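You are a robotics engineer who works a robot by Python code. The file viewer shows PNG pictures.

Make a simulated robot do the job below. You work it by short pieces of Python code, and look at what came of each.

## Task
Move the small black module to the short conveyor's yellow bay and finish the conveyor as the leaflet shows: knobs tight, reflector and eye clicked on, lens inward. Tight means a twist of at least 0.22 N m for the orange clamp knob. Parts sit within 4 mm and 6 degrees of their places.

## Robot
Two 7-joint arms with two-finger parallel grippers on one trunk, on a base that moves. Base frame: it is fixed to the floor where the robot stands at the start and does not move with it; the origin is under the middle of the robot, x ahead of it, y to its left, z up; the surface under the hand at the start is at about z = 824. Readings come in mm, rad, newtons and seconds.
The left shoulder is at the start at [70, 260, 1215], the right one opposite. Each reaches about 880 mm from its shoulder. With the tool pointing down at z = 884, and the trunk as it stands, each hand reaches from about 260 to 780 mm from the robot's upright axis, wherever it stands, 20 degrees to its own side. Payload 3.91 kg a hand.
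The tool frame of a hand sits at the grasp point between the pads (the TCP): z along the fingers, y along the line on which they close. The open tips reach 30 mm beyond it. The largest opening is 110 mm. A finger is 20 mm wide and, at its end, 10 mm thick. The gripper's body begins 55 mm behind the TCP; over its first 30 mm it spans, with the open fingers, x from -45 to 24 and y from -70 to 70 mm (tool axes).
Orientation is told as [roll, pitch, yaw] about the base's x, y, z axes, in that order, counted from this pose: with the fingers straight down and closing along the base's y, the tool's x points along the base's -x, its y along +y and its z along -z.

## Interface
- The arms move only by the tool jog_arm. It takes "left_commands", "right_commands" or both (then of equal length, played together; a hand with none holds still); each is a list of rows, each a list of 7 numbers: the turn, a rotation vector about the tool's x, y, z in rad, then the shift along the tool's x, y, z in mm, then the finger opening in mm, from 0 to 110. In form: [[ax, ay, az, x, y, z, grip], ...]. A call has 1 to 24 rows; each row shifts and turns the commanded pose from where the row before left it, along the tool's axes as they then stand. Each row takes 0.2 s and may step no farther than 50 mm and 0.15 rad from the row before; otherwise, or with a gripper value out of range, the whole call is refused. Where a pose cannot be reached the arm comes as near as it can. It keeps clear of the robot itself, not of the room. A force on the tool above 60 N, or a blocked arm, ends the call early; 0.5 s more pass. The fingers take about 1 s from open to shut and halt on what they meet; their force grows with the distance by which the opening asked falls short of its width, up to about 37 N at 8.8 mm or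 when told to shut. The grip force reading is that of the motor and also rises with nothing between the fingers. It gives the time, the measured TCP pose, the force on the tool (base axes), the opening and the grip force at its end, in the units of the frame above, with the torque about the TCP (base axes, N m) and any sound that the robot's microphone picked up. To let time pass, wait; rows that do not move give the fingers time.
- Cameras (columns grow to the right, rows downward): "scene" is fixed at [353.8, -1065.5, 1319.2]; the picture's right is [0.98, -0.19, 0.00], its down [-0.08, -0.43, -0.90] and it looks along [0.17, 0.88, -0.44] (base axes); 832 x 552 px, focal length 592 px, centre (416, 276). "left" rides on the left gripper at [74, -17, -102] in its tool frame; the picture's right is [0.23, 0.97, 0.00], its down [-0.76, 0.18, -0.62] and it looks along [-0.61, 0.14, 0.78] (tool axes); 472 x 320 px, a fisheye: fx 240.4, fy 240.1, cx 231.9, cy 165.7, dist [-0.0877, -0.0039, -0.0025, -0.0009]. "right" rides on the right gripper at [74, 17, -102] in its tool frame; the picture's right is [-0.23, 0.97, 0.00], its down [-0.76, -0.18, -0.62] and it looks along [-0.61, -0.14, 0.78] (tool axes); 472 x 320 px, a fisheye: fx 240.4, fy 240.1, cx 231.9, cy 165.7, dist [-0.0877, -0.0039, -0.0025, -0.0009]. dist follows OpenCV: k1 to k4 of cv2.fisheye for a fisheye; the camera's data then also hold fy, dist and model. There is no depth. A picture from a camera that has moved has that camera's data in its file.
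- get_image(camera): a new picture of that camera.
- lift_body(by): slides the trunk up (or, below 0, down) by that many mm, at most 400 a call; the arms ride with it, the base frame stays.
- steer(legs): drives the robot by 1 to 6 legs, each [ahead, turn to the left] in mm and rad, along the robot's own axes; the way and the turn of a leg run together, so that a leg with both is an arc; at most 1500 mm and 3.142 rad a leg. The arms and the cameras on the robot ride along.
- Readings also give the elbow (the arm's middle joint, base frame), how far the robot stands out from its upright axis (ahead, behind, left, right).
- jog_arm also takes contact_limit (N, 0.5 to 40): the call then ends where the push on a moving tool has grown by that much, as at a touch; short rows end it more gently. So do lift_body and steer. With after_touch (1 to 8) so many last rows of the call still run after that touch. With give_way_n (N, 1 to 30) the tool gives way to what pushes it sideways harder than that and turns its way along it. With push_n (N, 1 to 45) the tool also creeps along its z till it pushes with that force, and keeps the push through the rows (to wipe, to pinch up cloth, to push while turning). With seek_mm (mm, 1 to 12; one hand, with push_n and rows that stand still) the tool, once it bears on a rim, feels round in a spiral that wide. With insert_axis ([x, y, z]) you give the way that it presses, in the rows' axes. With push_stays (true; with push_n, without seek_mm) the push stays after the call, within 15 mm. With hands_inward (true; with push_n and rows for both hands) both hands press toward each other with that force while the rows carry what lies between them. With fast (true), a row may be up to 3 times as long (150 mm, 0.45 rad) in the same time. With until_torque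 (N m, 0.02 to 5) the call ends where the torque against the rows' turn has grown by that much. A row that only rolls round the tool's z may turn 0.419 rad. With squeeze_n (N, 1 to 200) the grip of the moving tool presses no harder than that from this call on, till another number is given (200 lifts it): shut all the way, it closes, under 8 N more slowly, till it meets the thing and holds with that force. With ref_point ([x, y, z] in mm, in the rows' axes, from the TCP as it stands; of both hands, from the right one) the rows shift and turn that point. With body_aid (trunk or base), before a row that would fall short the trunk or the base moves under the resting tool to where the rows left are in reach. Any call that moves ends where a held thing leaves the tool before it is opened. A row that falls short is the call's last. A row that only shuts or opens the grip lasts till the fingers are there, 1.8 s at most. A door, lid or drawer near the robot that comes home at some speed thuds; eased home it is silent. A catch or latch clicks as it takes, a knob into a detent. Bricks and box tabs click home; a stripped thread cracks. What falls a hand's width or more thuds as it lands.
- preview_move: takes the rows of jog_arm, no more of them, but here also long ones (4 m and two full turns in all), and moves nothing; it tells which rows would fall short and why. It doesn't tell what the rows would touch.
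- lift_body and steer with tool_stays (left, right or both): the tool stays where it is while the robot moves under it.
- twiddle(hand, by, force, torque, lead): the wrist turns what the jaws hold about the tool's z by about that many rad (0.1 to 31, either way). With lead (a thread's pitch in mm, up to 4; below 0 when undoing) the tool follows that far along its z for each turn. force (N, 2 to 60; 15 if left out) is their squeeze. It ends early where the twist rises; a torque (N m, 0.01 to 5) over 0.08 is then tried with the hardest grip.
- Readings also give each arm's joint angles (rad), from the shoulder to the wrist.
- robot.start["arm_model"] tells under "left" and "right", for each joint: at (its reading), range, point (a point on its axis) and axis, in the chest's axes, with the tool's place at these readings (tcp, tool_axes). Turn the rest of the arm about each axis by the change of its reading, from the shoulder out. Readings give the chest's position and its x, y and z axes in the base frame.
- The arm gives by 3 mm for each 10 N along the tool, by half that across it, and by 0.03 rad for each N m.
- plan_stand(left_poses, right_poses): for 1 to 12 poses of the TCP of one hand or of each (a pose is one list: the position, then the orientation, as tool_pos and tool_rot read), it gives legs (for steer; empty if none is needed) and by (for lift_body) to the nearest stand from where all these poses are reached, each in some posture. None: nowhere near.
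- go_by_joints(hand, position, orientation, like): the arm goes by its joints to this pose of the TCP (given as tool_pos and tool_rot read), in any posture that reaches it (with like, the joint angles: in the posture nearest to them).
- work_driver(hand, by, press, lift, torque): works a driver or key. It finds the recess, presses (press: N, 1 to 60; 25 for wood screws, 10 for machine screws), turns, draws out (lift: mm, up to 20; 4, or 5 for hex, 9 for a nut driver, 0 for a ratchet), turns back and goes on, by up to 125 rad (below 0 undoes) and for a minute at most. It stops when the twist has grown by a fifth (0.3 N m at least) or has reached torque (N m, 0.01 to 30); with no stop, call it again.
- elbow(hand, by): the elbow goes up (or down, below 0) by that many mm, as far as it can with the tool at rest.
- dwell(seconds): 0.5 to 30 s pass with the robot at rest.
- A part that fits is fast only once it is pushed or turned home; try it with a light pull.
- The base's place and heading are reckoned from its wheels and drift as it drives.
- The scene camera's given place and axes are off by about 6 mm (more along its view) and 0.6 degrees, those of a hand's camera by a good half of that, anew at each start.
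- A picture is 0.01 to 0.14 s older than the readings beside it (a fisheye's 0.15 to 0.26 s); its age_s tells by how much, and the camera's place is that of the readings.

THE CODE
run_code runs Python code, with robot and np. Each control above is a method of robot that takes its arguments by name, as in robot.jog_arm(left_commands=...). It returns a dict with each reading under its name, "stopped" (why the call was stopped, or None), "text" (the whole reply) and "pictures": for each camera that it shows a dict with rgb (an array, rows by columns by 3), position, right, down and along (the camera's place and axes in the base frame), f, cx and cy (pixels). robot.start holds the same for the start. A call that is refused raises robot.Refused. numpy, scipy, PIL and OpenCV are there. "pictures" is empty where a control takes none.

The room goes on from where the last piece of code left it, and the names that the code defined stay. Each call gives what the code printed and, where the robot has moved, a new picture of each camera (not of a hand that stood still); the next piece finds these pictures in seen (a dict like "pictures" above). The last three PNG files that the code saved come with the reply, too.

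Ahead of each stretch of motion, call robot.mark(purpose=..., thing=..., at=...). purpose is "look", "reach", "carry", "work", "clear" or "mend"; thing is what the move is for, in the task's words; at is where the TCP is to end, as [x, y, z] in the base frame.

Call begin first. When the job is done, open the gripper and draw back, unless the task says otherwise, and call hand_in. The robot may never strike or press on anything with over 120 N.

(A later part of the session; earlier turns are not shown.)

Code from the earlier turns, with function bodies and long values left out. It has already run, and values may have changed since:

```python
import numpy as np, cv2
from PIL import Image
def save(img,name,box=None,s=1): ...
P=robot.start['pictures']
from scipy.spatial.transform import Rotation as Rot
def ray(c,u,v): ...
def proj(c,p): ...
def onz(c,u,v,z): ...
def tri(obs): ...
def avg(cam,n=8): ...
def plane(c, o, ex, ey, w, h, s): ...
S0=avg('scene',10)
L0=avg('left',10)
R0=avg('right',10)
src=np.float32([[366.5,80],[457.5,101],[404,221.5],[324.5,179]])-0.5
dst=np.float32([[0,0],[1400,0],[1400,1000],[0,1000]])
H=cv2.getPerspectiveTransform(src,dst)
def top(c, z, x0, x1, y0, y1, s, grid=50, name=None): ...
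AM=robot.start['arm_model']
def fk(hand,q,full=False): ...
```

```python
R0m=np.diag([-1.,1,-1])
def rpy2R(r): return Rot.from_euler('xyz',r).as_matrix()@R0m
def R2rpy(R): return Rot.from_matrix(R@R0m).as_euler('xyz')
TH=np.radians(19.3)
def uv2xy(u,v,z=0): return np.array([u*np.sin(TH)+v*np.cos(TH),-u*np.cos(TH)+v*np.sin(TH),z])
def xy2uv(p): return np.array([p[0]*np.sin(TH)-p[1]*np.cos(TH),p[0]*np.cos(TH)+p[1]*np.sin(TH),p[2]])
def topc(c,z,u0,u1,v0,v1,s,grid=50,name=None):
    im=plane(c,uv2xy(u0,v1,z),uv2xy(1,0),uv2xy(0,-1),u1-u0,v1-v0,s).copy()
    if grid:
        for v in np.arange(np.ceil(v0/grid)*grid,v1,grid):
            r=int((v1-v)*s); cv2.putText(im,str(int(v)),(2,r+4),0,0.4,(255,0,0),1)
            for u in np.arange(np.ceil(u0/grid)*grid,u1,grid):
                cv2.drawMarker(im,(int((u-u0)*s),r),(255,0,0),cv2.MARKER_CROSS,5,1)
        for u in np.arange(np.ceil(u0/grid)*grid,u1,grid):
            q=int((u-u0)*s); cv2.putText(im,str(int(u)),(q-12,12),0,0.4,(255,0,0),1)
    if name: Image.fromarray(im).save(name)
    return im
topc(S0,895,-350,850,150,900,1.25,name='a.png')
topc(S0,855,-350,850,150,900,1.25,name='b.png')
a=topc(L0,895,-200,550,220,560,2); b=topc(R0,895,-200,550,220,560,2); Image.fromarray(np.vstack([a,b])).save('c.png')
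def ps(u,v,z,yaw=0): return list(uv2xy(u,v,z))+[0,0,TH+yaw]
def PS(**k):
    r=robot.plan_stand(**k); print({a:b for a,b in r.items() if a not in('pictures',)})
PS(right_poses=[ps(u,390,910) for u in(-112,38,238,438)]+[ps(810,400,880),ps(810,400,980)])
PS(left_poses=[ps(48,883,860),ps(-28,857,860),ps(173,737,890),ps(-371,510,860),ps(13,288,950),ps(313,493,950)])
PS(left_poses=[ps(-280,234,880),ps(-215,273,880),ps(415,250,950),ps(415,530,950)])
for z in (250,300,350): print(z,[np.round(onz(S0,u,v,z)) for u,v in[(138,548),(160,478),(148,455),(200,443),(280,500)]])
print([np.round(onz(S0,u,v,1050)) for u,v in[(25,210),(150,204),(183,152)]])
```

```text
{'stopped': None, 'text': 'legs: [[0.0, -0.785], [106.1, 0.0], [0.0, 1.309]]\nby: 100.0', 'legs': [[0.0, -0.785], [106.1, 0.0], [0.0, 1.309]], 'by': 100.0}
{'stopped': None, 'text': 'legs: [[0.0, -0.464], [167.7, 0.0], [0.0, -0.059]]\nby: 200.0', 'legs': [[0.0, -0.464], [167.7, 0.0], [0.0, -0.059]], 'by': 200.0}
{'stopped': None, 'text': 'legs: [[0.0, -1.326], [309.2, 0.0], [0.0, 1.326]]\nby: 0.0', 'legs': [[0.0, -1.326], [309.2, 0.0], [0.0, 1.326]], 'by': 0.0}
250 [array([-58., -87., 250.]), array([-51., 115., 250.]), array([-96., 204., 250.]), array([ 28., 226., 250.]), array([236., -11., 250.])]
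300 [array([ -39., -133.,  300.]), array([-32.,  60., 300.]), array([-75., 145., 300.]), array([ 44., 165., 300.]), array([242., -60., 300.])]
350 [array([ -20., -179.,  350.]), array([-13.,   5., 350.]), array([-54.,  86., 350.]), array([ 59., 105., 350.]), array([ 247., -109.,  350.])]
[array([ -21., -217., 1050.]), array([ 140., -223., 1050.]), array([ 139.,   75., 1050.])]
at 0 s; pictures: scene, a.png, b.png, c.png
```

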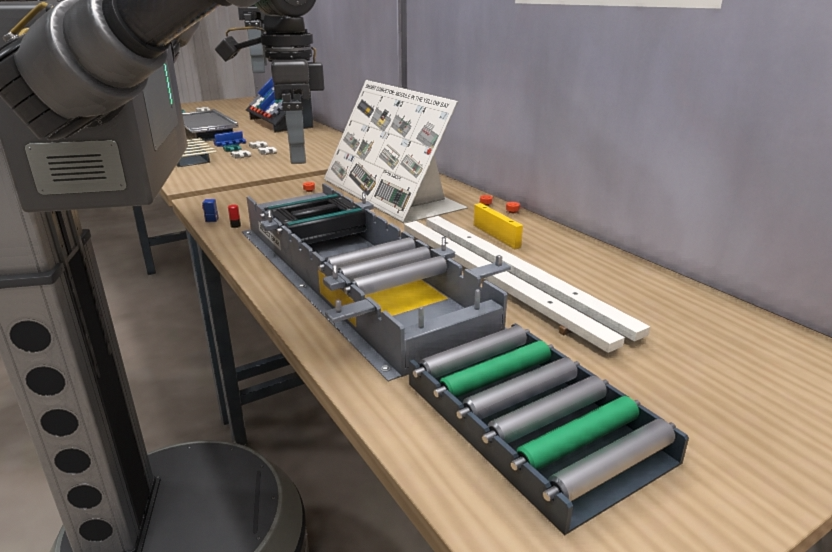

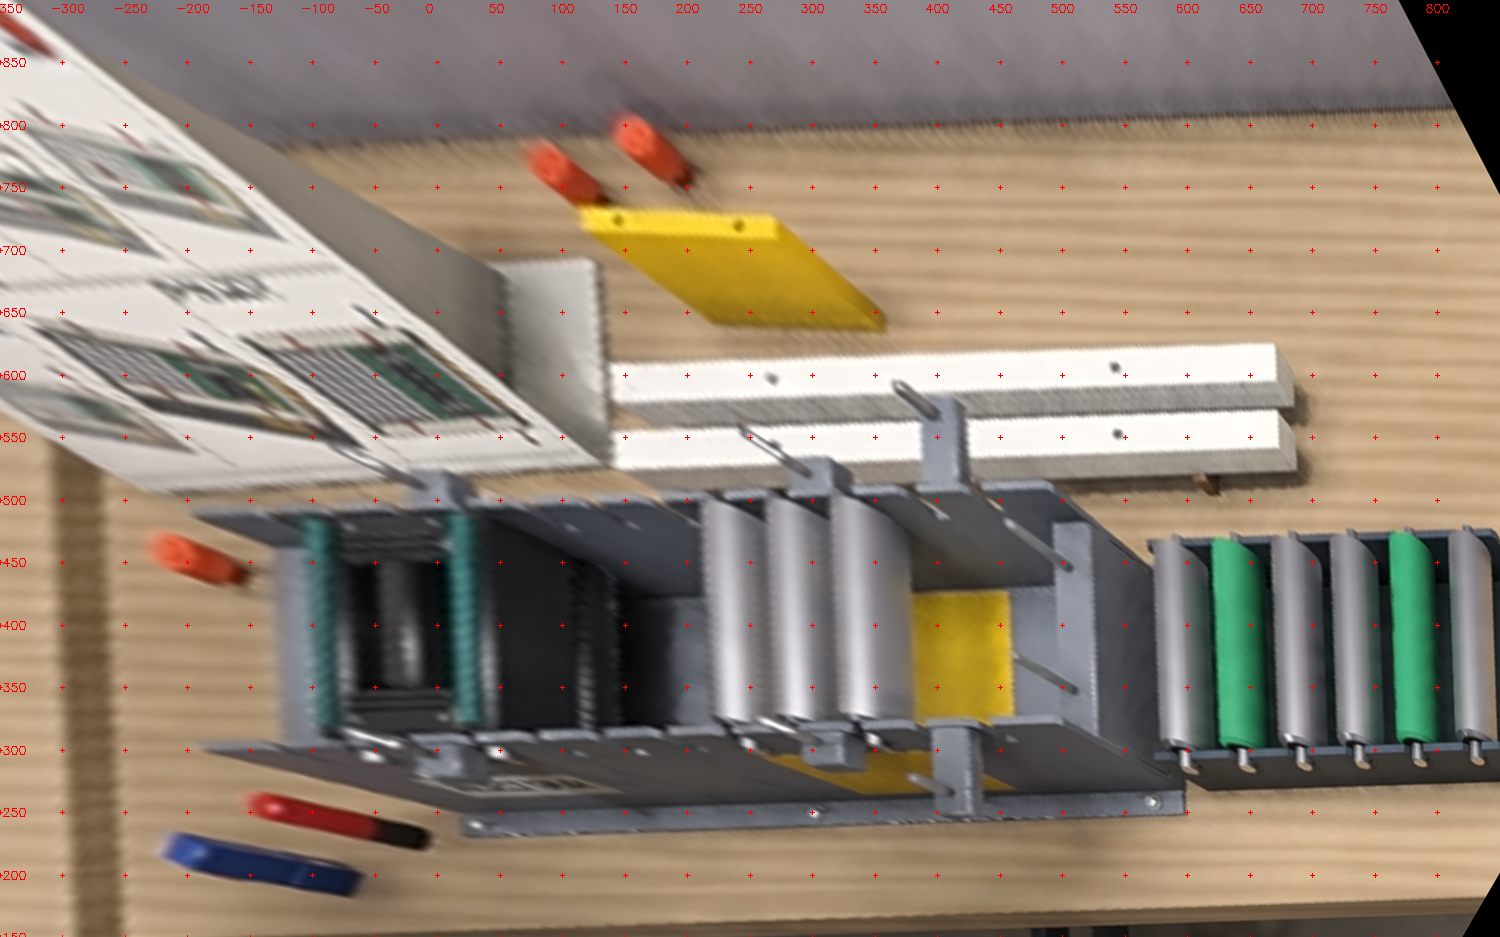

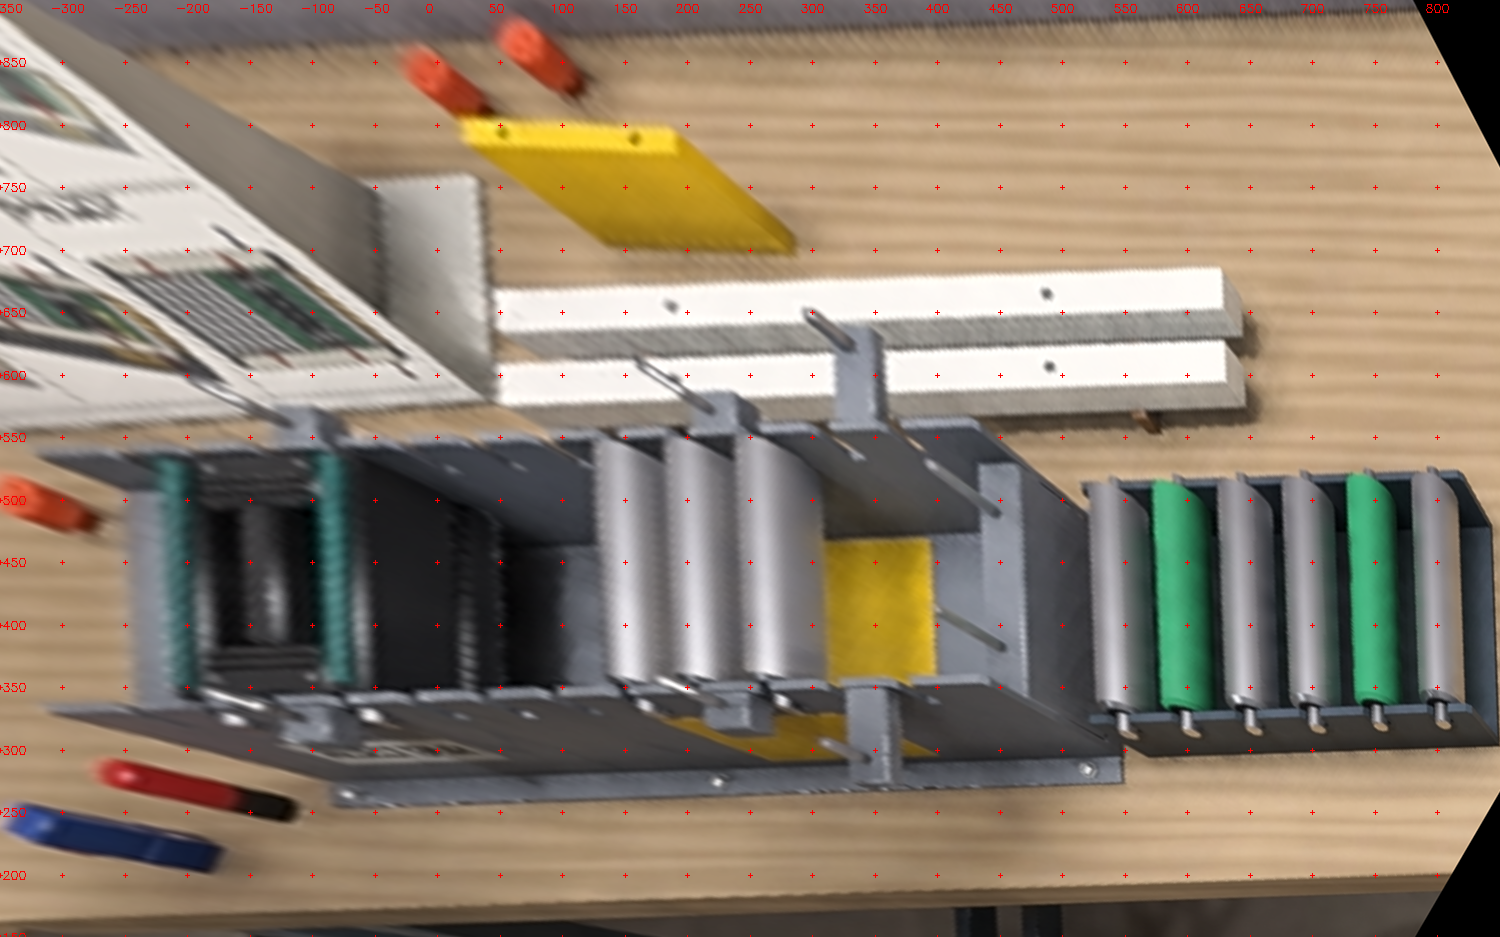

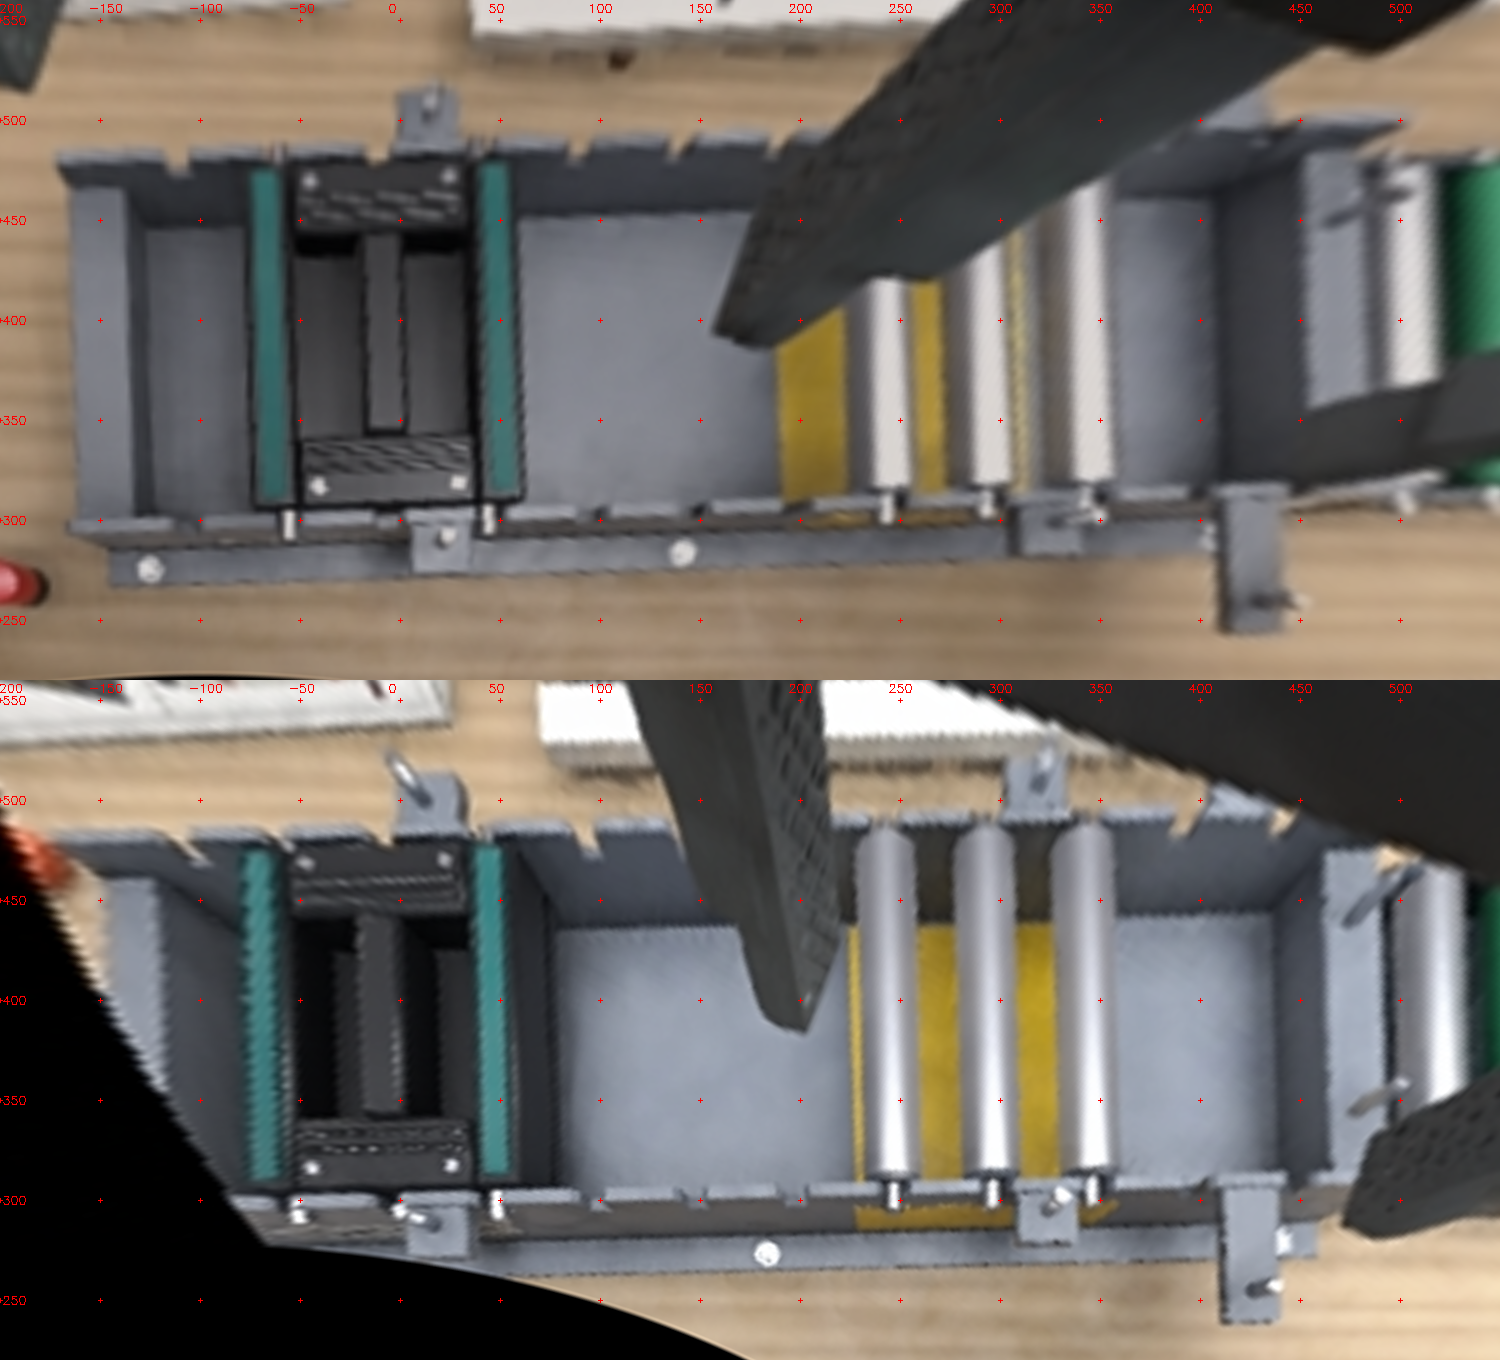

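```python
TH=np.radians(21.05)
ST=dict(robot.start)
def cur(h): return np.array(ST[h+'_tool_pos'],float),rpy2R(ST[h+'_tool_rot'])
def rows_from(p,R,poses):
    rows=[]
    for (p2,R2,g) in poses:
        rows.append([float(x) for x in list(Rot.from_matrix(R.T@R2).as_rotvec())+list(R.T@(np.asarray(p2)-p))+[g]])
        p,R=np.asarray(p2,float),R2
    return rows
def prev(h,poses,show=True):
    p,R=cur(h)
    r=robot.preview_move(**{h+'_commands':rows_from(p,R,poses)})
    if show: print(r['text'])
    return r
def Rd(yaw=0,pitch=0,roll=0): return rpy2R([roll,pitch,yaw])
CAM={'left':np.array([74,-17,-102.]),'right':np.array([74,17,-102.])}
BL,BR,TL,TR=map(np.array,([408,613,826.],[573,228,826.],[549,679,1087.],[711,282,1087.]))
for n,p in dict(BL=BL,BR=BR,TL=TL,TR=TR).items(): print(n,xy2uv(p).round())
print('back edge',[xy2uv(onz(S0,u,v,824)).round() for u,v in[(540,212),(700,279),(830,334)]])
print('front edge',[xy2uv(onz(S0,u,v,824)).round() for u,v in[(170,202),(300,368),(448,551)]])
print('plate',[xy2uv(onz(S0,u,v,826)).round() for u,v in[(466.5,207.5),(445,198)]])
print('knobs',[xy2uv(onz(S0,u,v,846)).round() for u,v in[(486,197),(512.5,204)]])
Rl=Rd(np.radians(15),np.radians(-42))
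cam=np.array([310,330,1110.]); pl=cam-Rl@CAM['left']; print(pl)
r=prev('left',[(pl,Rl,110)]); print({k:v for k,v in r.items() if k!='pictures'})
def fakecam(h,p,R):
    c=dict(P[h]); p0=np.array(robot.start[h+'_tool_pos']); Rs=rpy2R(robot.start[h+'_tool_rot'])
    M=R@Rs.T; c['position']=p+M@(P[h]['position']-p0)
    for k in('right','down','along'): c[k]=M@P[h][k]
    return c
print(proj(fakecam('left',pl,Rl),np.array([BL,BR,TR,TL])).round())
```

```text
BL [-426.  601.  826.]
BR [ -7. 617. 826.]
TL [-436.  756. 1087.]
TR [  -8.  765. 1087.]
back edge [array([109., 942., 824.]), array([551., 940., 824.]), array([785., 937., 824.])]
front edge [array([-455.,  184.,  824.]), array([425., 185., 824.]), array([795., 189., 824.])]
plate [array([-10., 805., 826.]), array([-100.,  801.,  826.])]
knobs [array([ -2., 859., 846.]), array([ 75., 881., 846.])]
[ 424.64467638  378.31864352 1083.71489267]
left hand would fall short: row 1 (row 1: joint 1, 4 at its end (1 is at the shoulder); short by 242.0 mm and 0.593 rad; the last pose is in reach with the trunk moved by -150.0 mm; with body_aid the robot looks for a place from which the rows are in reach)
{'stopped': None, 'text': 'left hand would fall short: row 1 (row 1: joint 1, 4 at its end (1 is at the shoulder); short by 242.0 mm and 0.593 rad; the last pose is in reach with the trunk moved by -150.0 mm; with body_aid the robot looks for a place from which the rows are in reach)', 'left hand would fall short': 'row 1 (row 1: joint 1, 4 at its end (1 is at the shoulder); short by 242.0 mm and 0.593 rad; the last pose is in reach with the trunk moved by -150.0 mm; with body_aid the robot looks for a place from which the rows are in reach)'}
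[[390.  36.]
 [131.  -8.]
 [106. 169.]
 [358. 207.]]
at 0 s; pictures: scene
```

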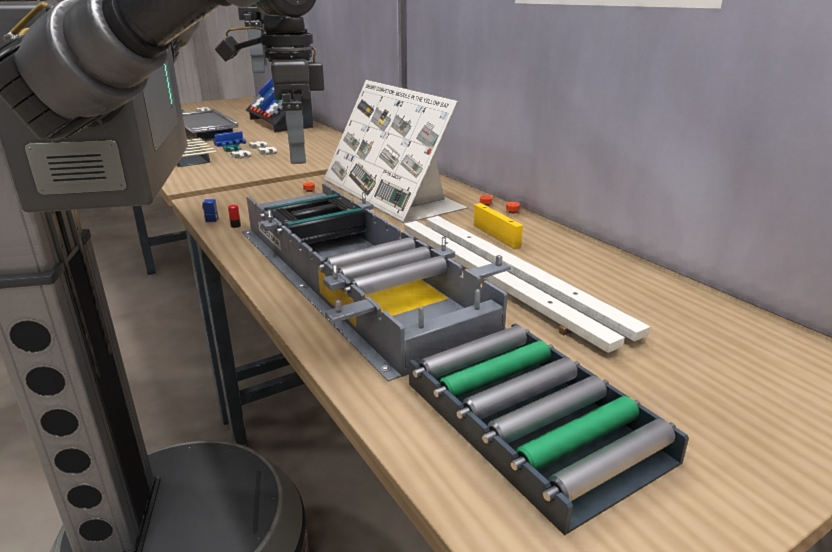

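```python
import time
def skew(a): return np.array([[0,-a[2],a[1]],[a[2],0,-a[0]],[-a[1],a[0],0]])
KM={}
for h in AM:
    m=AM[h]; ax=np.array(m['axis']); ax/=np.linalg.norm(ax,axis=1)[:,None]
    U,_,Vt=np.linalg.svd(np.array(m['tool_axes']).T)
    KM[h]=dict(ax=ax,pt=np.array(m['point']),at=np.array(m['at']),lim=np.array(m['range']),tcp=np.array(m['tcp']),Rt=U@Vt,K=[skew(a) for a in ax],K2=[skew(a)@skew(a) for a in ax])
I3=np.eye(3)
def fk(h,q):
    m=KM[h]; R=I3; t=np.zeros(3); pts=np.zeros((7,3)); axs=np.zeros((7,3)); d=q-m['at']; s=np.sin(d); c=1-np.cos(d)
    for i in range(7):
        p=m['pt'][i]; pts[i]=R@p+t; axs[i]=R@m['ax'][i]
        R=R@(I3+s[i]*m['K'][i]+c[i]*m['K2'][i]); t=pts[i]-R@p
    return R@m['tcp']+t,R@m['Rt'],pts,axs
def logR(R):
    w=np.array([R[2,1]-R[1,2],R[0,2]-R[2,0],R[1,0]-R[0,1]])/2; s=np.linalg.norm(w); a=np.arctan2(s,(np.trace(R)-1)/2)
    return w*(a/s if s>1e-9 else 1)
def ik(h,p,R,q0,n=60,null=0.3):
    lim=KM[h]['lim']; q=np.array(q0,float); mid=lim.mean(1); half=(lim[:,1]-lim[:,0])/2
    for it in range(n):
        tp,tR,pts,axs=fk(h,q)
        e=np.r_[(p-tp)/300,logR(R@tR.T)]
        J=np.vstack([np.cross(axs,tp-pts).T/300,axs.T])
        Jp=J.T@np.linalg.inv(J@J.T+1e-3*np.eye(6))
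        dq=Jp@e
        if it<n-10 and null:
            g=np.exp(-(q-lim[:,0])/0.25)-np.exp(-(lim[:,1]-q)/0.25)
            nv=np.linalg.svd(J)[2][-1]; dq+=null*nv*(nv@g)
        mx=np.abs(dq).max()
        if mx>0.3: dq*=0.3/mx
        q=np.clip(q+dq,lim[:,0],lim[:,1])
    tp,tR,pts,axs=fk(h,q)
    err=np.linalg.norm(p-tp)+300*np.linalg.norm(logR(R@tR.T))
    return q,err,np.minimum(q-lim[:,0],lim[:,1]-q),pts
def Rz(a): return Rot.from_euler('z',a).as_matrix()
SEEDS=[[2.2,.5,-1.4,2.2,-1.2,.6,-2.5],[1.6,.8,-1.2,1.6,-.8,.8,-1.8],[1.0,1.0,-1.0,1.6,0,1.0,-1],[1.6,.8,-1.2,1.6,-.8,.8,0],[0.5,.5,-.3,1.8,0,1.5,0],[1.6,.8,-1.2,1.6,-.8,.8,1.8]]
def reach(h,stand,u,v,z,yaw,pitch=0,seeds=SEEDS):
    su,sv,sh,zc=stand   # heading relative to the table normal (deg), chest z
    c=uv2xy(su,sv,zc); Rb=Rz(TH+np.radians(sh))
    p=Rb.T@(uv2xy(u,v,z)-c); R=Rb.T@Rd(TH+np.radians(yaw),np.radians(pitch))
    best=None
    for s in seeds:
        q,err,mg,pts=ik(h,p,R,s,40)
        sc=mg.min() if err<2 else -err/100
        if best is None or sc>best[0]: best=(sc,q,mg.argmin()+1,pts[3],p)
    return best
def rep(h,stand,items):
    print(h,stand)
    for n,*a in items:
        b=reach(h,stand,*a); print('  %-8s m=%.2f j%d'%(n,b[0],b[2]),b[1].round(2),'elbow',b[3].round(),'tcp',b[4].round())
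t=time.time()
rol=[('s1',-96,393,915,0),('s5',104,393,915,0),('s9',304,393,915,0),('s12',454,393,915,0),('t1',560,400,880,0),('t6',810,400,880,0),('t6hi',810,400,980,0),('stop',195,730,890,-90),('stopP',490,393,930,0),('railA',355,595,865,-90),('railB',355,650,865,-90),('railN',175,288,920,-90),('railF',175,493,920,-90)]
for st in [(140,50,0,1215),(140,50,0,1315),(140,50,10,1315)]: rep('right',st,rol)
print(time.time()-t)
```

```text
right (140, 50, 0, 1215)
  s1       m=-1.63 j2 [ 1.44 -0.4  -1.54  1.09 -1.47 -0.18  3.  ] elbow [403. -84. -43.] tcp [ 343.  236. -300.]
  s5       m=0.18 j2 [ 1.84 -0.22 -1.99  2.   -1.03  0.05 -2.53] elbow [ 423. -151.   85.] tcp [ 343.   36. -300.]
  s9       m=0.09 j4 [ 1.85  0.29 -2.14  2.43 -1.04 -0.17 -2.7 ] elbow [ 430. -345.   87.] tcp [ 343. -164. -300.]
  s12      m=-0.26 j7 [ 1.93  0.81 -2.3   2.47 -1.08 -0.19  3.  ] elbow [ 336. -519.   79.] tcp [ 343. -314. -300.]
  t1       m=0.23 j5 [ 1.74  1.21 -2.1   2.26 -1.24 -0.19  2.57] elbow [ 230. -604.   11.] tcp [ 350. -420. -335.]
  t6       m=0.15 j5 [ 1.48  1.5  -1.73  1.49 -1.32  0.01  1.56] elbow [ 126. -636.  -10.] tcp [ 350. -670. -335.]
  t6hi     m=-1.19 j5 [ 2.08  1.52 -1.98  1.52 -1.47  0.02  1.56] elbow [ 119. -636.   13.] tcp [ 350. -670. -235.]
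  stop     m=0.17 j2 [ 1.13 -0.23 -0.01  0.51 -0.87 -1.69  2.65] elbow [ 416. -173. -131.] tcp [ 680.  -55. -325.]
  stopP    m=0.04 j7 [ 1.97  0.97 -2.24  2.46 -1.19 -0.11  2.96] elbow [ 292. -559.   72.] tcp [ 343. -350. -285.]
  railA    m=0.40 j5 [ 1.69  0.41 -2.12  1.62 -1.07  0.09 -1.94] elbow [ 427. -387.   26.] tcp [ 545. -215. -350.]
  railB    m=0.40 j5 [ 1.67  0.32 -2.13  1.33 -1.07  0.21 -2.1 ] elbow [ 437. -355.   19.] tcp [ 600. -215. -350.]
  railN    m=0.05 j4 [ 1.88 -0.28 -1.98  2.46 -1.02 -0.17 -0.51] elbow [ 413. -128.   96.] tcp [ 238.  -35. -295.]
  railF    m=0.42 j2 [ 1.84  0.02 -2.06  1.87 -1.04  0.12 -1.33] elbow [ 439. -242.   86.] tcp [ 443.  -35. -295.]
right (140, 50, 0, 1315)
  s1       m=-1.96 j2 [ 1.13 -0.4  -1.55  0.88 -1.47 -0.46  3.  ] elbow [ 374.  -84. -142.] tcp [ 343.  236. -400.]
  s5       m=0.17 j2 [ 1.56 -0.23 -2.09  1.84 -1.08 -0.14 -2.67] elbow [ 432. -148.  -20.] tcp [ 343.   36. -400.]
  s9       m=0.14 j7 [ 1.56  0.3  -2.19  2.24 -1.06 -0.38 -2.87] elbow [ 439. -348.  -22.] tcp [ 343. -164. -400.]
  s12      m=0.09 j7 [ 1.5   0.85 -2.1   2.28 -1.13 -0.41  2.91] elbow [ 336. -528.  -36.] tcp [ 343. -314. -400.]
  t1       m=0.38 j5 [ 1.27  1.16 -1.88  2.05 -1.09 -0.37  2.39] elbow [ 237. -596.  -61.] tcp [ 350. -420. -435.]
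  t6       m=0.47 j5 [ 1.16  1.4  -1.74  1.36 -1.    0.04  1.56] elbow [ 156. -627.  -43.] tcp [ 350. -670. -435.]
  t6hi     m=0.15 j5 [ 1.48  1.5  -1.73  1.49 -1.32  0.01  1.56] elbow [ 126. -636.  -10.] tcp [ 350. -670. -335.]
  stop     m=0.15 j2 [ 1.02 -0.25 -0.18  0.4  -0.21 -1.44  2.08] elbow [ 397. -160. -164.] tcp [ 680.  -55. -425.]
  stopP    m=0.21 j7 [ 1.54  0.98 -2.09  2.28 -1.15 -0.36  2.8 ] elbow [ 301. -560.  -23.] tcp [ 343. -350. -385.]
  railA    m=0.45 j5 [ 1.45  0.38 -2.07  1.41 -1.02 -0.03 -2.09] elbow [ 427. -375.  -60.] tcp [ 545. -215. -450.]
  railB    m=0.45 j5 [ 1.44  0.27 -2.09  1.11 -1.01  0.12 -2.24] elbow [ 436. -337.  -65.] tcp [ 600. -215. -450.]
  railN    m=0.15 j2 [ 1.51 -0.25 -2.14  2.28 -1.18 -0.4  -0.67] elbow [ 428. -140.  -39.] tcp [ 238.  -35. -395.]
  railF    m=0.40 j5 [ 1.58  0.01 -2.08  1.72 -1.06 -0.07 -1.45] elbow [ 449. -239.  -13.] tcp [ 443.  -35. -395.]
right (140, 50, 10, 1315)
  s1       m=-0.81 j2 [ 1.11 -0.4  -1.44  1.01 -1.47 -0.54  3.  ] elbow [ 373.  -84. -145.] tcp [ 379.  173. -400.]
  s5       m=0.32 j2 [ 1.56 -0.08 -2.11  2.   -1.08 -0.23 -2.51] elbow [ 445. -202.  -20.] tcp [ 344.  -24. -400.]
  s9       m=0.13 j4 [ 1.51  0.47 -2.2   2.39 -1.12 -0.5  -2.72] elbow [ 417. -409.  -38.] tcp [ 309. -221. -400.]
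  s12      m=0.06 j7 [ 1.44  1.1  -2.11  2.4  -1.13 -0.51  2.94] elbow [ 261. -586.  -41.] tcp [ 283. -369. -400.]
  t1       m=0.37 j4 [ 0.79  1.42 -1.44  2.14 -1.06 -0.42  2.34] elbow [ 133. -630.  -57.] tcp [ 272. -474. -435.]
  t6       m=0.71 j5 [ 0.6   1.63 -1.43  1.46 -0.75  0.13  1.63] elbow [  78. -640.   -4.] tcp [ 228. -721. -435.]
  t6hi     m=0.57 j5 [ 0.45  1.82 -1.13  1.62 -0.9   0.2   1.67] elbow [  52. -634.   66.] tcp [ 228. -721. -335.]
  stop     m=0.35 j3 [ 1.43  0.   -2.22  0.63 -1.04  0.42 -2.18] elbow [ 442. -237.  -70.] tcp [ 660. -172. -425.]
  stopP    m=0.12 j4 [ 1.44  1.26 -2.02  2.39 -1.18 -0.44  2.8 ] elbow [ 208. -612.  -32.] tcp [ 277. -404. -385.]
  railA    m=0.45 j5 [ 1.43  0.65 -2.04  1.62 -1.02 -0.14 -2.01] elbow [ 383. -466.  -58.] tcp [ 499. -306. -450.]
  railB    m=0.46 j5 [ 1.44  0.57 -2.05  1.37 -1.01 -0.   -2.14] elbow [ 399. -440.  -58.] tcp [ 554. -316. -450.]
  railN    m=0.12 j4 [ 1.51 -0.21 -2.21  2.4  -1.16 -0.49 -0.44] elbow [ 433. -156.  -41.] tcp [ 228.  -76. -395.]
  railF    m=0.41 j5 [ 1.58  0.21 -2.11  1.91 -1.06 -0.16 -1.32] elbow [ 446. -313.  -11.] tcp [ 430. -111. -395.]
1.7235939502716064
at 0 s; pictures: none, as the robot has not moved
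```

```python
SE2=[[1.6,.5,-2.0,1.8,-1.0,-.2,0],[1.0,1.2,-1.5,1.8,-.8,-.2,0]]
def mg(h,stand,u,v,z,yaws,zs=(1115,1215,1315,1415)):
    out=[]
    for zc in zs:
        out.append(max(reach(h,tuple(stand)+(zc,),u,v,z,y,0,SE2)[0] for y in yaws))
    return out
items=[('s1',-96,393,915,[180]),('s3',4,393,900,[180]),('s12',454,393,915,[180]),('t6',810,400,880,[180]),('t6hi',810,400,960,[180]),('stop',195,730,890,[90,-90]),('stopP',490,393,930,[180]),('railB',355,650,865,[-90,90]),('railN',175,288,920,[-90,90]),
('kA',-250,523,860,[180]),('kB',-355,521,860,[180]),('kC',-2,859,860,[0,-90]),('kD',75,881,860,[0,-90]),('NL',25,288,950,[180,90]),('NR',325,288,950,[180,-90]),('FL',25,493,950,[180]),('FR',325,493,950,[180]),('refl',-207,280,880,[180,90]),('eye',-273,242,880,[180,90]),('pegN',430,250,950,[180,-90]),('pegF',430,530,950,[180,-90])]
for st in [(0,0,0),(0,50,0),(0,50,20),(0,50,35),(0,110,25),(-60,60,25)]:
    print(st)
    for n,u,v,z,ys in items:
        r=mg('right',st,u,v,z,ys); s='  %-6s R '%n+' '.join('%5.2f'%max(x,-.99) for x in r)
        if u<100: s+='   L '+' '.join('%5.2f'%max(x,-.99) for x in mg('left',st,u,v,z,[180,90]))
        print(s)
```

```text
(0, 0, 0)
  s1     R  0.12  0.09  0.09  0.10   L  0.29  0.35  0.40  0.40
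  s3     R  0.36  0.32  0.32  0.35   L  0.34  0.30  0.30  0.33
  s12    R  0.07  0.19  0.36  0.55
  t6     R -0.99  0.03 -0.04 -0.57
  t6hi   R -0.99 -0.82  0.04 -0.58
  stop   R -0.99 -0.99 -0.99 -0.99
  stopP  R  0.00  0.14  0.33  0.54
  railB  R  0.29  0.35  0.44 -0.99
  railN  R -0.99 -0.76  0.09  0.36
  kA     R -0.99 -0.99 -0.99 -0.99   L  0.36  0.39  0.45  0.55
  kB     R -0.99 -0.99 -0.99 -0.99   L  0.30  0.37  0.47  0.56
  kC     R -0.99 -0.99 -0.99 -0.99   L -0.99 -0.99 -0.99 -0.99
  kD     R -0.99 -0.99 -0.99 -0.99   L -0.99 -0.99 -0.99 -0.99
  NL     R  0.13  0.16  0.23  0.29   L  0.24  0.15  0.13  0.18
  NR     R -0.99 -0.99 -0.03  0.27
  FL     R  0.41  0.40  0.39  0.38   L  0.29  0.28  0.26  0.25
  FR     R  0.26  0.31  0.37  0.45
  refl   R -0.99 -0.99 -0.99 -0.99   L -0.99 -0.68  0.15  0.41
  eye    R -0.99 -0.99 -0.99 -0.99   L -0.99 -0.99  0.04  0.38
  pegN   R -0.99 -0.85  0.05  0.32
  pegF   R  0.19  0.27  0.38  0.47
(0, 50, 0)
  s1     R  0.10  0.06  0.06  0.09   L  0.12  0.19  0.37  0.38
  s3     R  0.32  0.27  0.28  0.33   L  0.30  0.26  0.26  0.31
  s12    R -0.03  0.14  0.35  0.58
  t6     R  0.01  0.27  0.34 -0.30
  t6hi   R -0.99  0.05  0.33  0.29
  stop   R  0.26  0.33  0.11 -0.99
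  stopP  R -0.29  0.06  0.31  0.57
  railB  R  0.31  0.39  0.46  0.53
  railN  R -0.99 -0.99 -0.25  0.28
  kA     R -0.99 -0.99 -0.99 -0.99   L  0.36  0.38  0.44  0.55
  kB     R -0.99 -0.99 -0.99 -0.99   L  0.28  0.35  0.46  0.57
  kC     R -0.99 -0.99 -0.99 -0.99   L -0.99 -0.99 -0.99 -0.99
  kD     R -0.99 -0.99 -0.99 -0.99   L -0.99 -0.99 -0.99 -0.99
  NL     R  0.02  0.05  0.12  0.20   L  0.17  0.06  0.04  0.10
  NR     R -0.99 -0.99 -0.98  0.16
  FL     R  0.43  0.41  0.39  0.38   L  0.31  0.28  0.27  0.27
  FR     R  0.26  0.30  0.36  0.44
  refl   R -0.99 -0.99 -0.99 -0.99   L -0.99 -0.99  0.03  0.37
  eye    R -0.99 -0.99 -0.99 -0.99   L -0.99 -0.99 -0.39  0.30
  pegN   R -0.99 -0.99 -0.33  0.23
  pegF   R  0.16  0.24  0.35  0.51
(0, 50, 20)
  s1     R  0.31  0.35  0.35  0.36   L  0.27  0.22  0.22  0.25
  s3     R  0.01  0.10  0.30  0.37   L  0.02 -0.11 -0.07  0.03
  s12    R  0.05  0.13  0.30  0.53
  t6     R  0.62  0.76  0.64 -0.23
  t6hi   R  0.52  0.66  0.67  0.54
  stop   R  0.25  0.33  0.44  0.55
  stopP  R  0.16  0.21  0.36  0.57
  railB  R  0.12  0.29  0.50  0.64
  railN  R -0.99 -0.99 -0.99  0.12
  kA     R  0.12  0.10  0.05 -0.99   L  0.42  0.41  0.43  0.41
  kB     R -0.99 -0.99 -0.99 -0.99   L  0.39  0.42  0.46  0.49
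  kC     R -0.99 -0.99 -0.53 -0.97   L -0.99 -0.99 -0.99 -0.99
  kD     R -0.99 -0.99 -0.99 -0.98   L -0.99 -0.99 -0.99 -0.99
  NL     R -0.99 -0.99 -0.28  0.23   L -0.09 -0.74 -0.74 -0.36
  NR     R -0.99 -0.99 -0.99  0.08
  FL     R  0.24  0.27  0.39  0.41   L -0.55 -0.74 -0.90 -0.99
  FR     R -0.41  0.00  0.25  0.48
  refl   R -0.05 -0.25 -0.12  0.04   L -0.52  0.04  0.27  0.36
  eye    R -0.99 -0.99 -0.99 -0.99   L -0.99 -0.70  0.15  0.39
  pegN   R -0.99 -0.99 -0.07  0.23
  pegF   R -0.99 -0.20  0.26  0.60
(0, 50, 35)
  s1     R  0.06  0.13  0.31  0.38   L  0.05  0.00  0.00  0.04
  s3     R -0.99 -0.93  0.10  0.38   L -0.99 -0.99 -0.99 -0.33
  s12    R -0.08  0.17  0.33  0.56
  t6     R  0.26 -0.99 -0.99 -0.87
  t6hi   R  0.40  0.19 -0.99 -0.99
  stop   R  0.08  0.24  0.43  0.63
  stopP  R -0.33  0.22  0.40  0.62
  railB  R  0.47  0.30  0.61  0.80
  railN  R -0.99 -0.99 -0.99 -0.84
  kA     R  0.41  0.40  0.40  0.39   L  0.14  0.12  0.07  0.06
  kB     R  0.18  0.16  0.05 -0.99   L  0.30  0.28  0.21  0.16
  kC     R  0.20  0.18 -0.99 -0.40   L -0.99 -0.99 -0.99 -0.99
  kD     R  0.11  0.10 -0.99 -0.99   L -0.99 -0.99 -0.99 -0.99
  NL     R -0.99 -0.99 -0.99  0.10   L -0.99 -0.99 -0.99 -0.99
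  NR     R -0.99 -0.99 -0.99  0.12
  FL     R -0.19  0.00  0.16  0.40   L -0.99 -0.99 -0.99 -0.99
  FR     R -0.09  0.02  0.17  0.39
  refl   R  0.17  0.14  0.17  0.23   L  0.16  0.26  0.32  0.34
  eye    R  0.03  0.00  0.01  0.06   L  0.01  0.12  0.34  0.38
  pegN   R -0.45 -0.30  0.03  0.34
  pegF   R  0.23  0.36  0.48  0.67
(0, 110, 25)
  s1     R  0.13  0.20  0.28  0.32   L  0.20  0.14  0.14  0.20
  s3     R -0.99 -0.63  0.13  0.32   L -0.35 -0.63 -0.50 -0.08
  s12    R -0.34  0.04  0.21  0.45
  t6     R  0.48  0.34 -0.99 -0.30
  t6hi   R  0.40  0.51  0.24 -0.99
  stop   R  0.19  0.30  0.42  0.58
  stopP  R  0.03  0.13  0.28  0.50
  railB  R -0.69  0.21  0.53  0.75
  railN  R -0.99 -0.99 -0.99  0.09
  kA     R  0.21  0.20  0.19  0.13   L  0.44  0.42  0.41  0.42
  kB     R -0.89 -0.99 -0.99 -0.99   L  0.41  0.42  0.46  0.48
  kC     R  0.27  0.32  0.02 -0.26   L -0.99 -0.99 -0.99 -0.99
  kD     R  0.26  0.32  0.05 -0.24   L -0.99 -0.99 -0.99 -0.99
  NL     R -0.99 -0.99 -0.99  0.09   L -0.58 -0.99 -0.99 -0.84
  NR     R -0.99 -0.99 -0.99  0.06
  FL     R -0.19  0.00  0.15  0.38   L -0.71 -0.99 -0.99 -0.99
  FR     R -0.99 -0.88  0.04  0.30
  refl   R -0.43 -0.62 -0.40  0.02   L -0.99 -0.51  0.17  0.31
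  eye    R -0.99 -0.99 -0.99 -0.99   L -0.99 -0.99  0.06  0.36
  pegN   R -0.99 -0.99  0.02  0.26
  pegF   R  0.18  0.21  0.34  0.54
(-60, 60, 25)
  s1     R  0.02  0.09  0.27  0.36   L  0.06  0.01  0.01  0.05
  s3     R -0.99 -0.99  0.09  0.37   L -0.99 -0.99 -0.99 -0.99
  s12    R  0.16  0.29  0.44  0.66
  t6     R  0.03 -0.99 -0.99 -0.99
  t6hi   R  0.37 -0.66 -0.99 -0.99
  stop   R  0.16  0.29  0.44  0.60
  stopP  R  0.13  0.32  0.51  0.72
  railB  R -0.61  0.22  0.52  0.75
  railN  R -0.99 -0.99 -0.99  0.10
  kA     R  0.40  0.38  0.37  0.33   L  0.28  0.27  0.25  0.18
  kB     R  0.11  0.09  0.01 -0.99   L  0.42  0.42  0.44  0.38
  kC     R -0.21 -0.54 -0.99 -0.52   L -0.99 -0.99 -0.99 -0.99
  kD     R -0.99 -0.99 -0.99 -0.99   L -0.99 -0.99 -0.99 -0.99
  NL     R -0.99 -0.99 -0.99  0.06   L -0.99 -0.99 -0.99 -0.99
  NR     R -0.99 -0.99 -0.60  0.18
  FL     R  0.00  0.03  0.19  0.40   L -0.99 -0.99 -0.99 -0.99
  FR     R  0.11  0.14  0.28  0.50
  refl   R  0.10  0.06  0.10  0.19   L  0.04  0.15  0.25  0.30
  eye    R -0.31 -0.51 -0.31  0.03   L -0.99 -0.28  0.20  0.33
  pegN   R -0.99  0.05  0.18  0.40
  pegF   R  0.35  0.50  0.56  0.80
at 0 s; pictures: none, as the robot has not moved
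```

```python
def emu(stand,u,v,z,yaw,pitch=0):
    su,sv,sh,zc=stand
    c=uv2xy(su,sv,zc); Rb=Rz(TH+np.radians(sh))
    cp=np.array(ST['chest position']); Rc=np.array(ST['chest axes']).T
    return cp+Rc@Rb.T@(uv2xy(u,v,z)-c), Rc@Rb.T@Rd(TH+np.radians(yaw),np.radians(pitch))
def pv(h,stand,wps,g=50):
    r=prev(h,[emu(stand,*w)+(g,) for w in wps],False); print(h,stand,r['text'][:600])
for st in [(0,42,3,1300),(0,42,6,1300)]:
    pv('right',st,[(254,393,1080,-90),(254,393,1000,-180),(254,393,915,-180),(254,393,1000,-180),(-96,393,1000,-180),(-96,393,915,-180),(-96,393,1000,-180),(4,393,890,-180),(4,393,1020,-180),(304,393,1020,-180),(304,393,890,-180),(810,400,980,-180),(810,400,880,-180),(810,400,980,-180),(454,393,980,-180),(195,730,980,-90),(195,730,880,-90),(490,393,1000,-180),(490,393,920,-180)])
st=(0,42,3,1300)
for cv,cz,pt in [(440,1100,-42),(480,1140,-33),(520,1170,-22),(500,1120,-35),(540,1150,-20)]:
    R=Rd(TH+np.radians(-5),np.radians(pt)); p=uv2xy(-240,cv,cz)-R@CAM['left']; q=xy2uv(p)
    b=reach('left',st,q[0],q[1],q[2],-5,pt)
    print(cv,cz,pt,q.round(),'m',round(b[0],2),b[2],b[1].round(2),proj(fakecam('left',p,R),np.array([BL,BR,TR,TL])).round().tolist())
    pv('left',st,[(q[0],q[1],q[2],-5,pt)],110)
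```

```text
right (0, 42, 3, 1300) right hand would fall short: row 1, 2, 5, 6, 7, 10 (row 1: joint 3, 4 at its end (1 is at the shoulder); short by 97.0 mm and 0.942 rad; another posture of the arm reaches the last pose; with body_aid the robot looks for a place from which the rows are in reach)
right (0, 42, 6, 1300) right hand would fall short: row 1, 2, 4, 5, 7, 10, 11 (row 1: joint 3, 4 at its end (1 is at the shoulder); short by 128.0 mm and 1.187 rad; another posture of the arm reaches the last pose; with body_aid the robot looks for a place from which the rows are in reach)
440 1100 -42 [-246.  564. 1074.] m 0.09 6 [ 0.53  0.38 -0.63  2.27  0.8  -1.92 -0.16] [[378.0, 18.0], [100.0, -13.0], [73.0, 166.0], [343.0, 211.0]]
left (0, 42, 3, 1300) left hand would fall short: row 1 (row 1: joint 5, 7 at its end (1 is at the shoulder); short by 57.0 mm and 0.122 rad; another posture of the arm reaches the last pose; with body_aid the robot looks for a place from which the rows are in reach)
480 1140 -33 [-247.  599. 1095.] m 0.17 7 [ 1.89  0.62 -1.95  2.07 -1.11 -0.41  2.83] [[371.0, 12.0], [103.0, -14.0], [61.0, 168.0], [355.0, 212.0]]
left (0, 42, 3, 1300) left hand would fall short: row 1 (row 1: joint 5, 7 at its end (1 is at the shoulder); short by 130.0 mm and 0.209 rad; another posture of the arm reaches the last pose; with body_aid the robot looks for a place from which the rows are in reach)
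520 1170 -22 [-248.  628. 1103.] m 0.31 7 [ 1.93  0.54 -1.98  1.82 -1.12 -0.1   2.69] [[360.0, 16.0], [103.0, -5.0], [47.0, 176.0], [366.0, 218.0]]
left (0, 42, 3, 1300) left hand would fall short: row 1 (row 1: joint 3, 7 at its end (1 is at the shoulder); short by 177.0 mm and 0.192 rad; another posture of the arm reaches the last pose; with body_aid the robot looks for a place from which the rows are in reach)
500 1120 -35 [-247.  620. 1079.] m 0.28 7 [ 1.77  0.64 -1.85  1.99 -1.13 -0.49  2.73] [[382.0, 6.0], [96.0, -22.0], [52.0, 170.0], [363.0, 218.0]]
left (0, 42, 3, 1300) left hand would fall short: row 1 (row 1: joint 7 at its end (1 is at the shoulder); short by 153.0 mm and 0.244 rad; another posture of the arm reaches the last pose; with body_aid the robot looks for a place from which the rows are in reach)
540 1150 -20 [-248.  646. 1079.] m 0.36 5 [ 1.87  0.51 -1.98  1.7  -1.1  -0.07  2.62] [[367.0, 17.0], [95.0, -4.0], [35.0, 189.0], [375.0, 234.0]]
left (0, 42, 3, 1300) left hand would fall short: row 1 (row 1: joint 3, 7 at its end (1 is at the shoulder); short by 198.0 mm and 0.192 rad; another posture of the arm reaches the last pose; with body_aid the robot looks for a place from which the rows are in reach)
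at 0 s; pictures: scene
```

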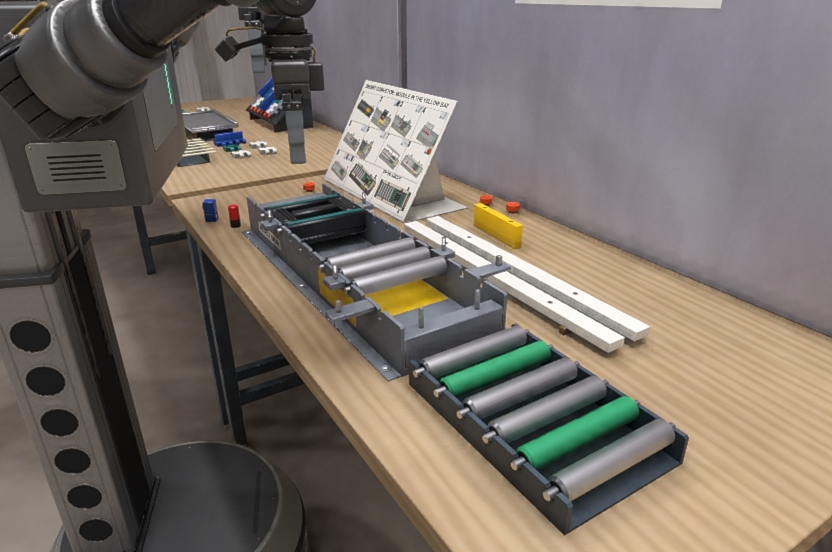

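```python
for st in [(30,0,6,1350),(40,10,6,1365),(20,20,3,1360),(40,0,3,1370)]:
    pv('right',st,[(254,393,1000,-60),(254,393,975,-180),(254,393,915,-180),(254,393,975,-180),(-96,393,975,-180),(-96,393,915,-180),(-96,393,975,-180),(4,393,890,-180),(4,393,995,-180),(304,393,995,-180),(304,393,890,-180),(454,393,975,-180),(810,400,970,-180),(810,400,880,-180),(810,400,970,-180),(454,393,975,-180),(-46,393,975,-180),(-46,393,915,-180)])
st=(0,0,-21.05,1215)
for zc in (1215,1350):
  for cu,cv,cz,yw,pt in [(-150,520,1170,15,-22),(-150,520,1170,25,-22),(-120,500,1150,25,-28),(-180,520,1170,10,-22),(-100,520,1170,35,-25)]:
    st=(0,0,-21.05,zc)
    R=Rd(TH+np.radians(yw),np.radians(pt)); p=uv2xy(cu,cv,cz)-R@CAM['left']; q=xy2uv(p)
    b=reach('left',st,q[0],q[1],q[2],yw,pt)
    print(cu,cv,cz,yw,pt,q.round(),'m',round(b[0],2),b[2],b[1].round(2),proj(fakecam('left',p,R),np.array([BL,BR,TR,TL])).round().tolist())
    pv('left',st,[(q[0],q[1],q[2],yw,pt)],110)
```

```text
right (30, 0, 6, 1350) every row is in reach
right (40, 10, 6, 1365) every row is in reach
right (20, 20, 3, 1360) every row is in reach
right (40, 0, 3, 1370) every row is in reach
-150 520 1170 15 -22 [-194.  619. 1103.] m 0.04 7 [ 2.41  0.79 -2.33  2.07 -1.28  0.06 -2.97] [[363.0, 62.0], [136.0, -37.0], [32.0, 153.0], [331.0, 235.0]]
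left (0, 0, -21.05, 1215) every row is in reach
-150 520 1170 25 -22 [-211.  610. 1103.] m 0.14 5 [ 2.43  0.78 -2.35  2.09 -1.33  0.08 -2.79] [[341.0, 71.0], [134.0, -49.0], [8.0, 133.0], [291.0, 238.0]]
left (0, 0, -21.05, 1215) every row is in reach
-120 500 1150 25 -28 [-183.  595. 1095.] m 0.15 5 [ 2.4   0.67 -2.36  2.2  -1.32 -0.03 -2.58] [[350.0, 73.0], [141.0, -51.0], [22.0, 145.0], [295.0, 231.0]]
left (0, 0, -21.05, 1215) every row is in reach
-180 520 1170 10 -22 [-215.  622. 1103.] m -0.35 7 [ 2.46  0.85 -2.39  2.07 -1.25  0.05 -3.  ] [[363.0, 48.0], [122.0, -31.0], [31.0, 157.0], [338.0, 230.0]]
left (0, 0, -21.05, 1215) left hand would fall short: row 1 (row 1: joint 3, 7 at its end (1 is at the shoulder); short by 60.0 mm and 0.105 rad; another posture of the arm reaches the last pose; with body_aid the robot looks for a place from which the rows are in reach)
-100 520 1170 35 -25 [-177.  600. 1109.] m 0.14 5 [ 2.41  0.61 -2.37  2.1  -1.32  0.12 -2.49] [[331.0, 83.0], [160.0, -60.0], [11.0, 118.0], [269.0, 231.0]]
left (0, 0, -21.05, 1215) every row is in reach
-150 520 1170 15 -22 [-194.  619. 1103.] m 0.07 7 [ 2.03  0.84 -2.27  2.07 -1.2  -0.27 -2.93] [[363.0, 62.0], [136.0, -37.0], [32.0, 153.0], [331.0, 235.0]]
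left (0, 0, -21.05, 1350) every row is in reach
-150 520 1170 25 -22 [-211.  610. 1103.] m 0.2 5 [ 2.04  0.84 -2.29  2.09 -1.26 -0.25 -2.74] [[341.0, 71.0], [134.0, -49.0], [8.0, 133.0], [291.0, 238.0]]
left (0, 0, -21.05, 1350) every row is in reach
-120 500 1150 25 -28 [-183.  595. 1095.] m 0.18 5 [ 2.01  0.69 -2.33  2.17 -1.29 -0.37 -2.49] [[350.0, 73.0], [141.0, -51.0], [22.0, 145.0], [295.0, 231.0]]
left (0, 0, -21.05, 1350) every row is in reach
-180 520 1170 10 -22 [-215.  622. 1103.] m -0.31 7 [ 2.08  0.91 -2.34  2.07 -1.14 -0.28 -3.  ] [[363.0, 48.0], [122.0, -31.0], [31.0, 157.0], [338.0, 230.0]]
left (0, 0, -21.05, 1350) left hand would fall short: row 1 (row 1: joint 3, 7 at its end (1 is at the shoulder); short by 37.0 mm and 0.052 rad; another posture of the arm reaches the last pose; with body_aid the robot looks for a place from which the rows are in reach)
-100 520 1170 35 -25 [-177.  600. 1109.] m 0.18 5 [ 2.05  0.64 -2.34  2.1  -1.29 -0.21 -2.38] [[331.0, 83.0], [160.0, -60.0], [11.0, 118.0], [269.0, 231.0]]
left (0, 0, -21.05, 1350) every row is in reach
at 0 s; pictures: scene
```

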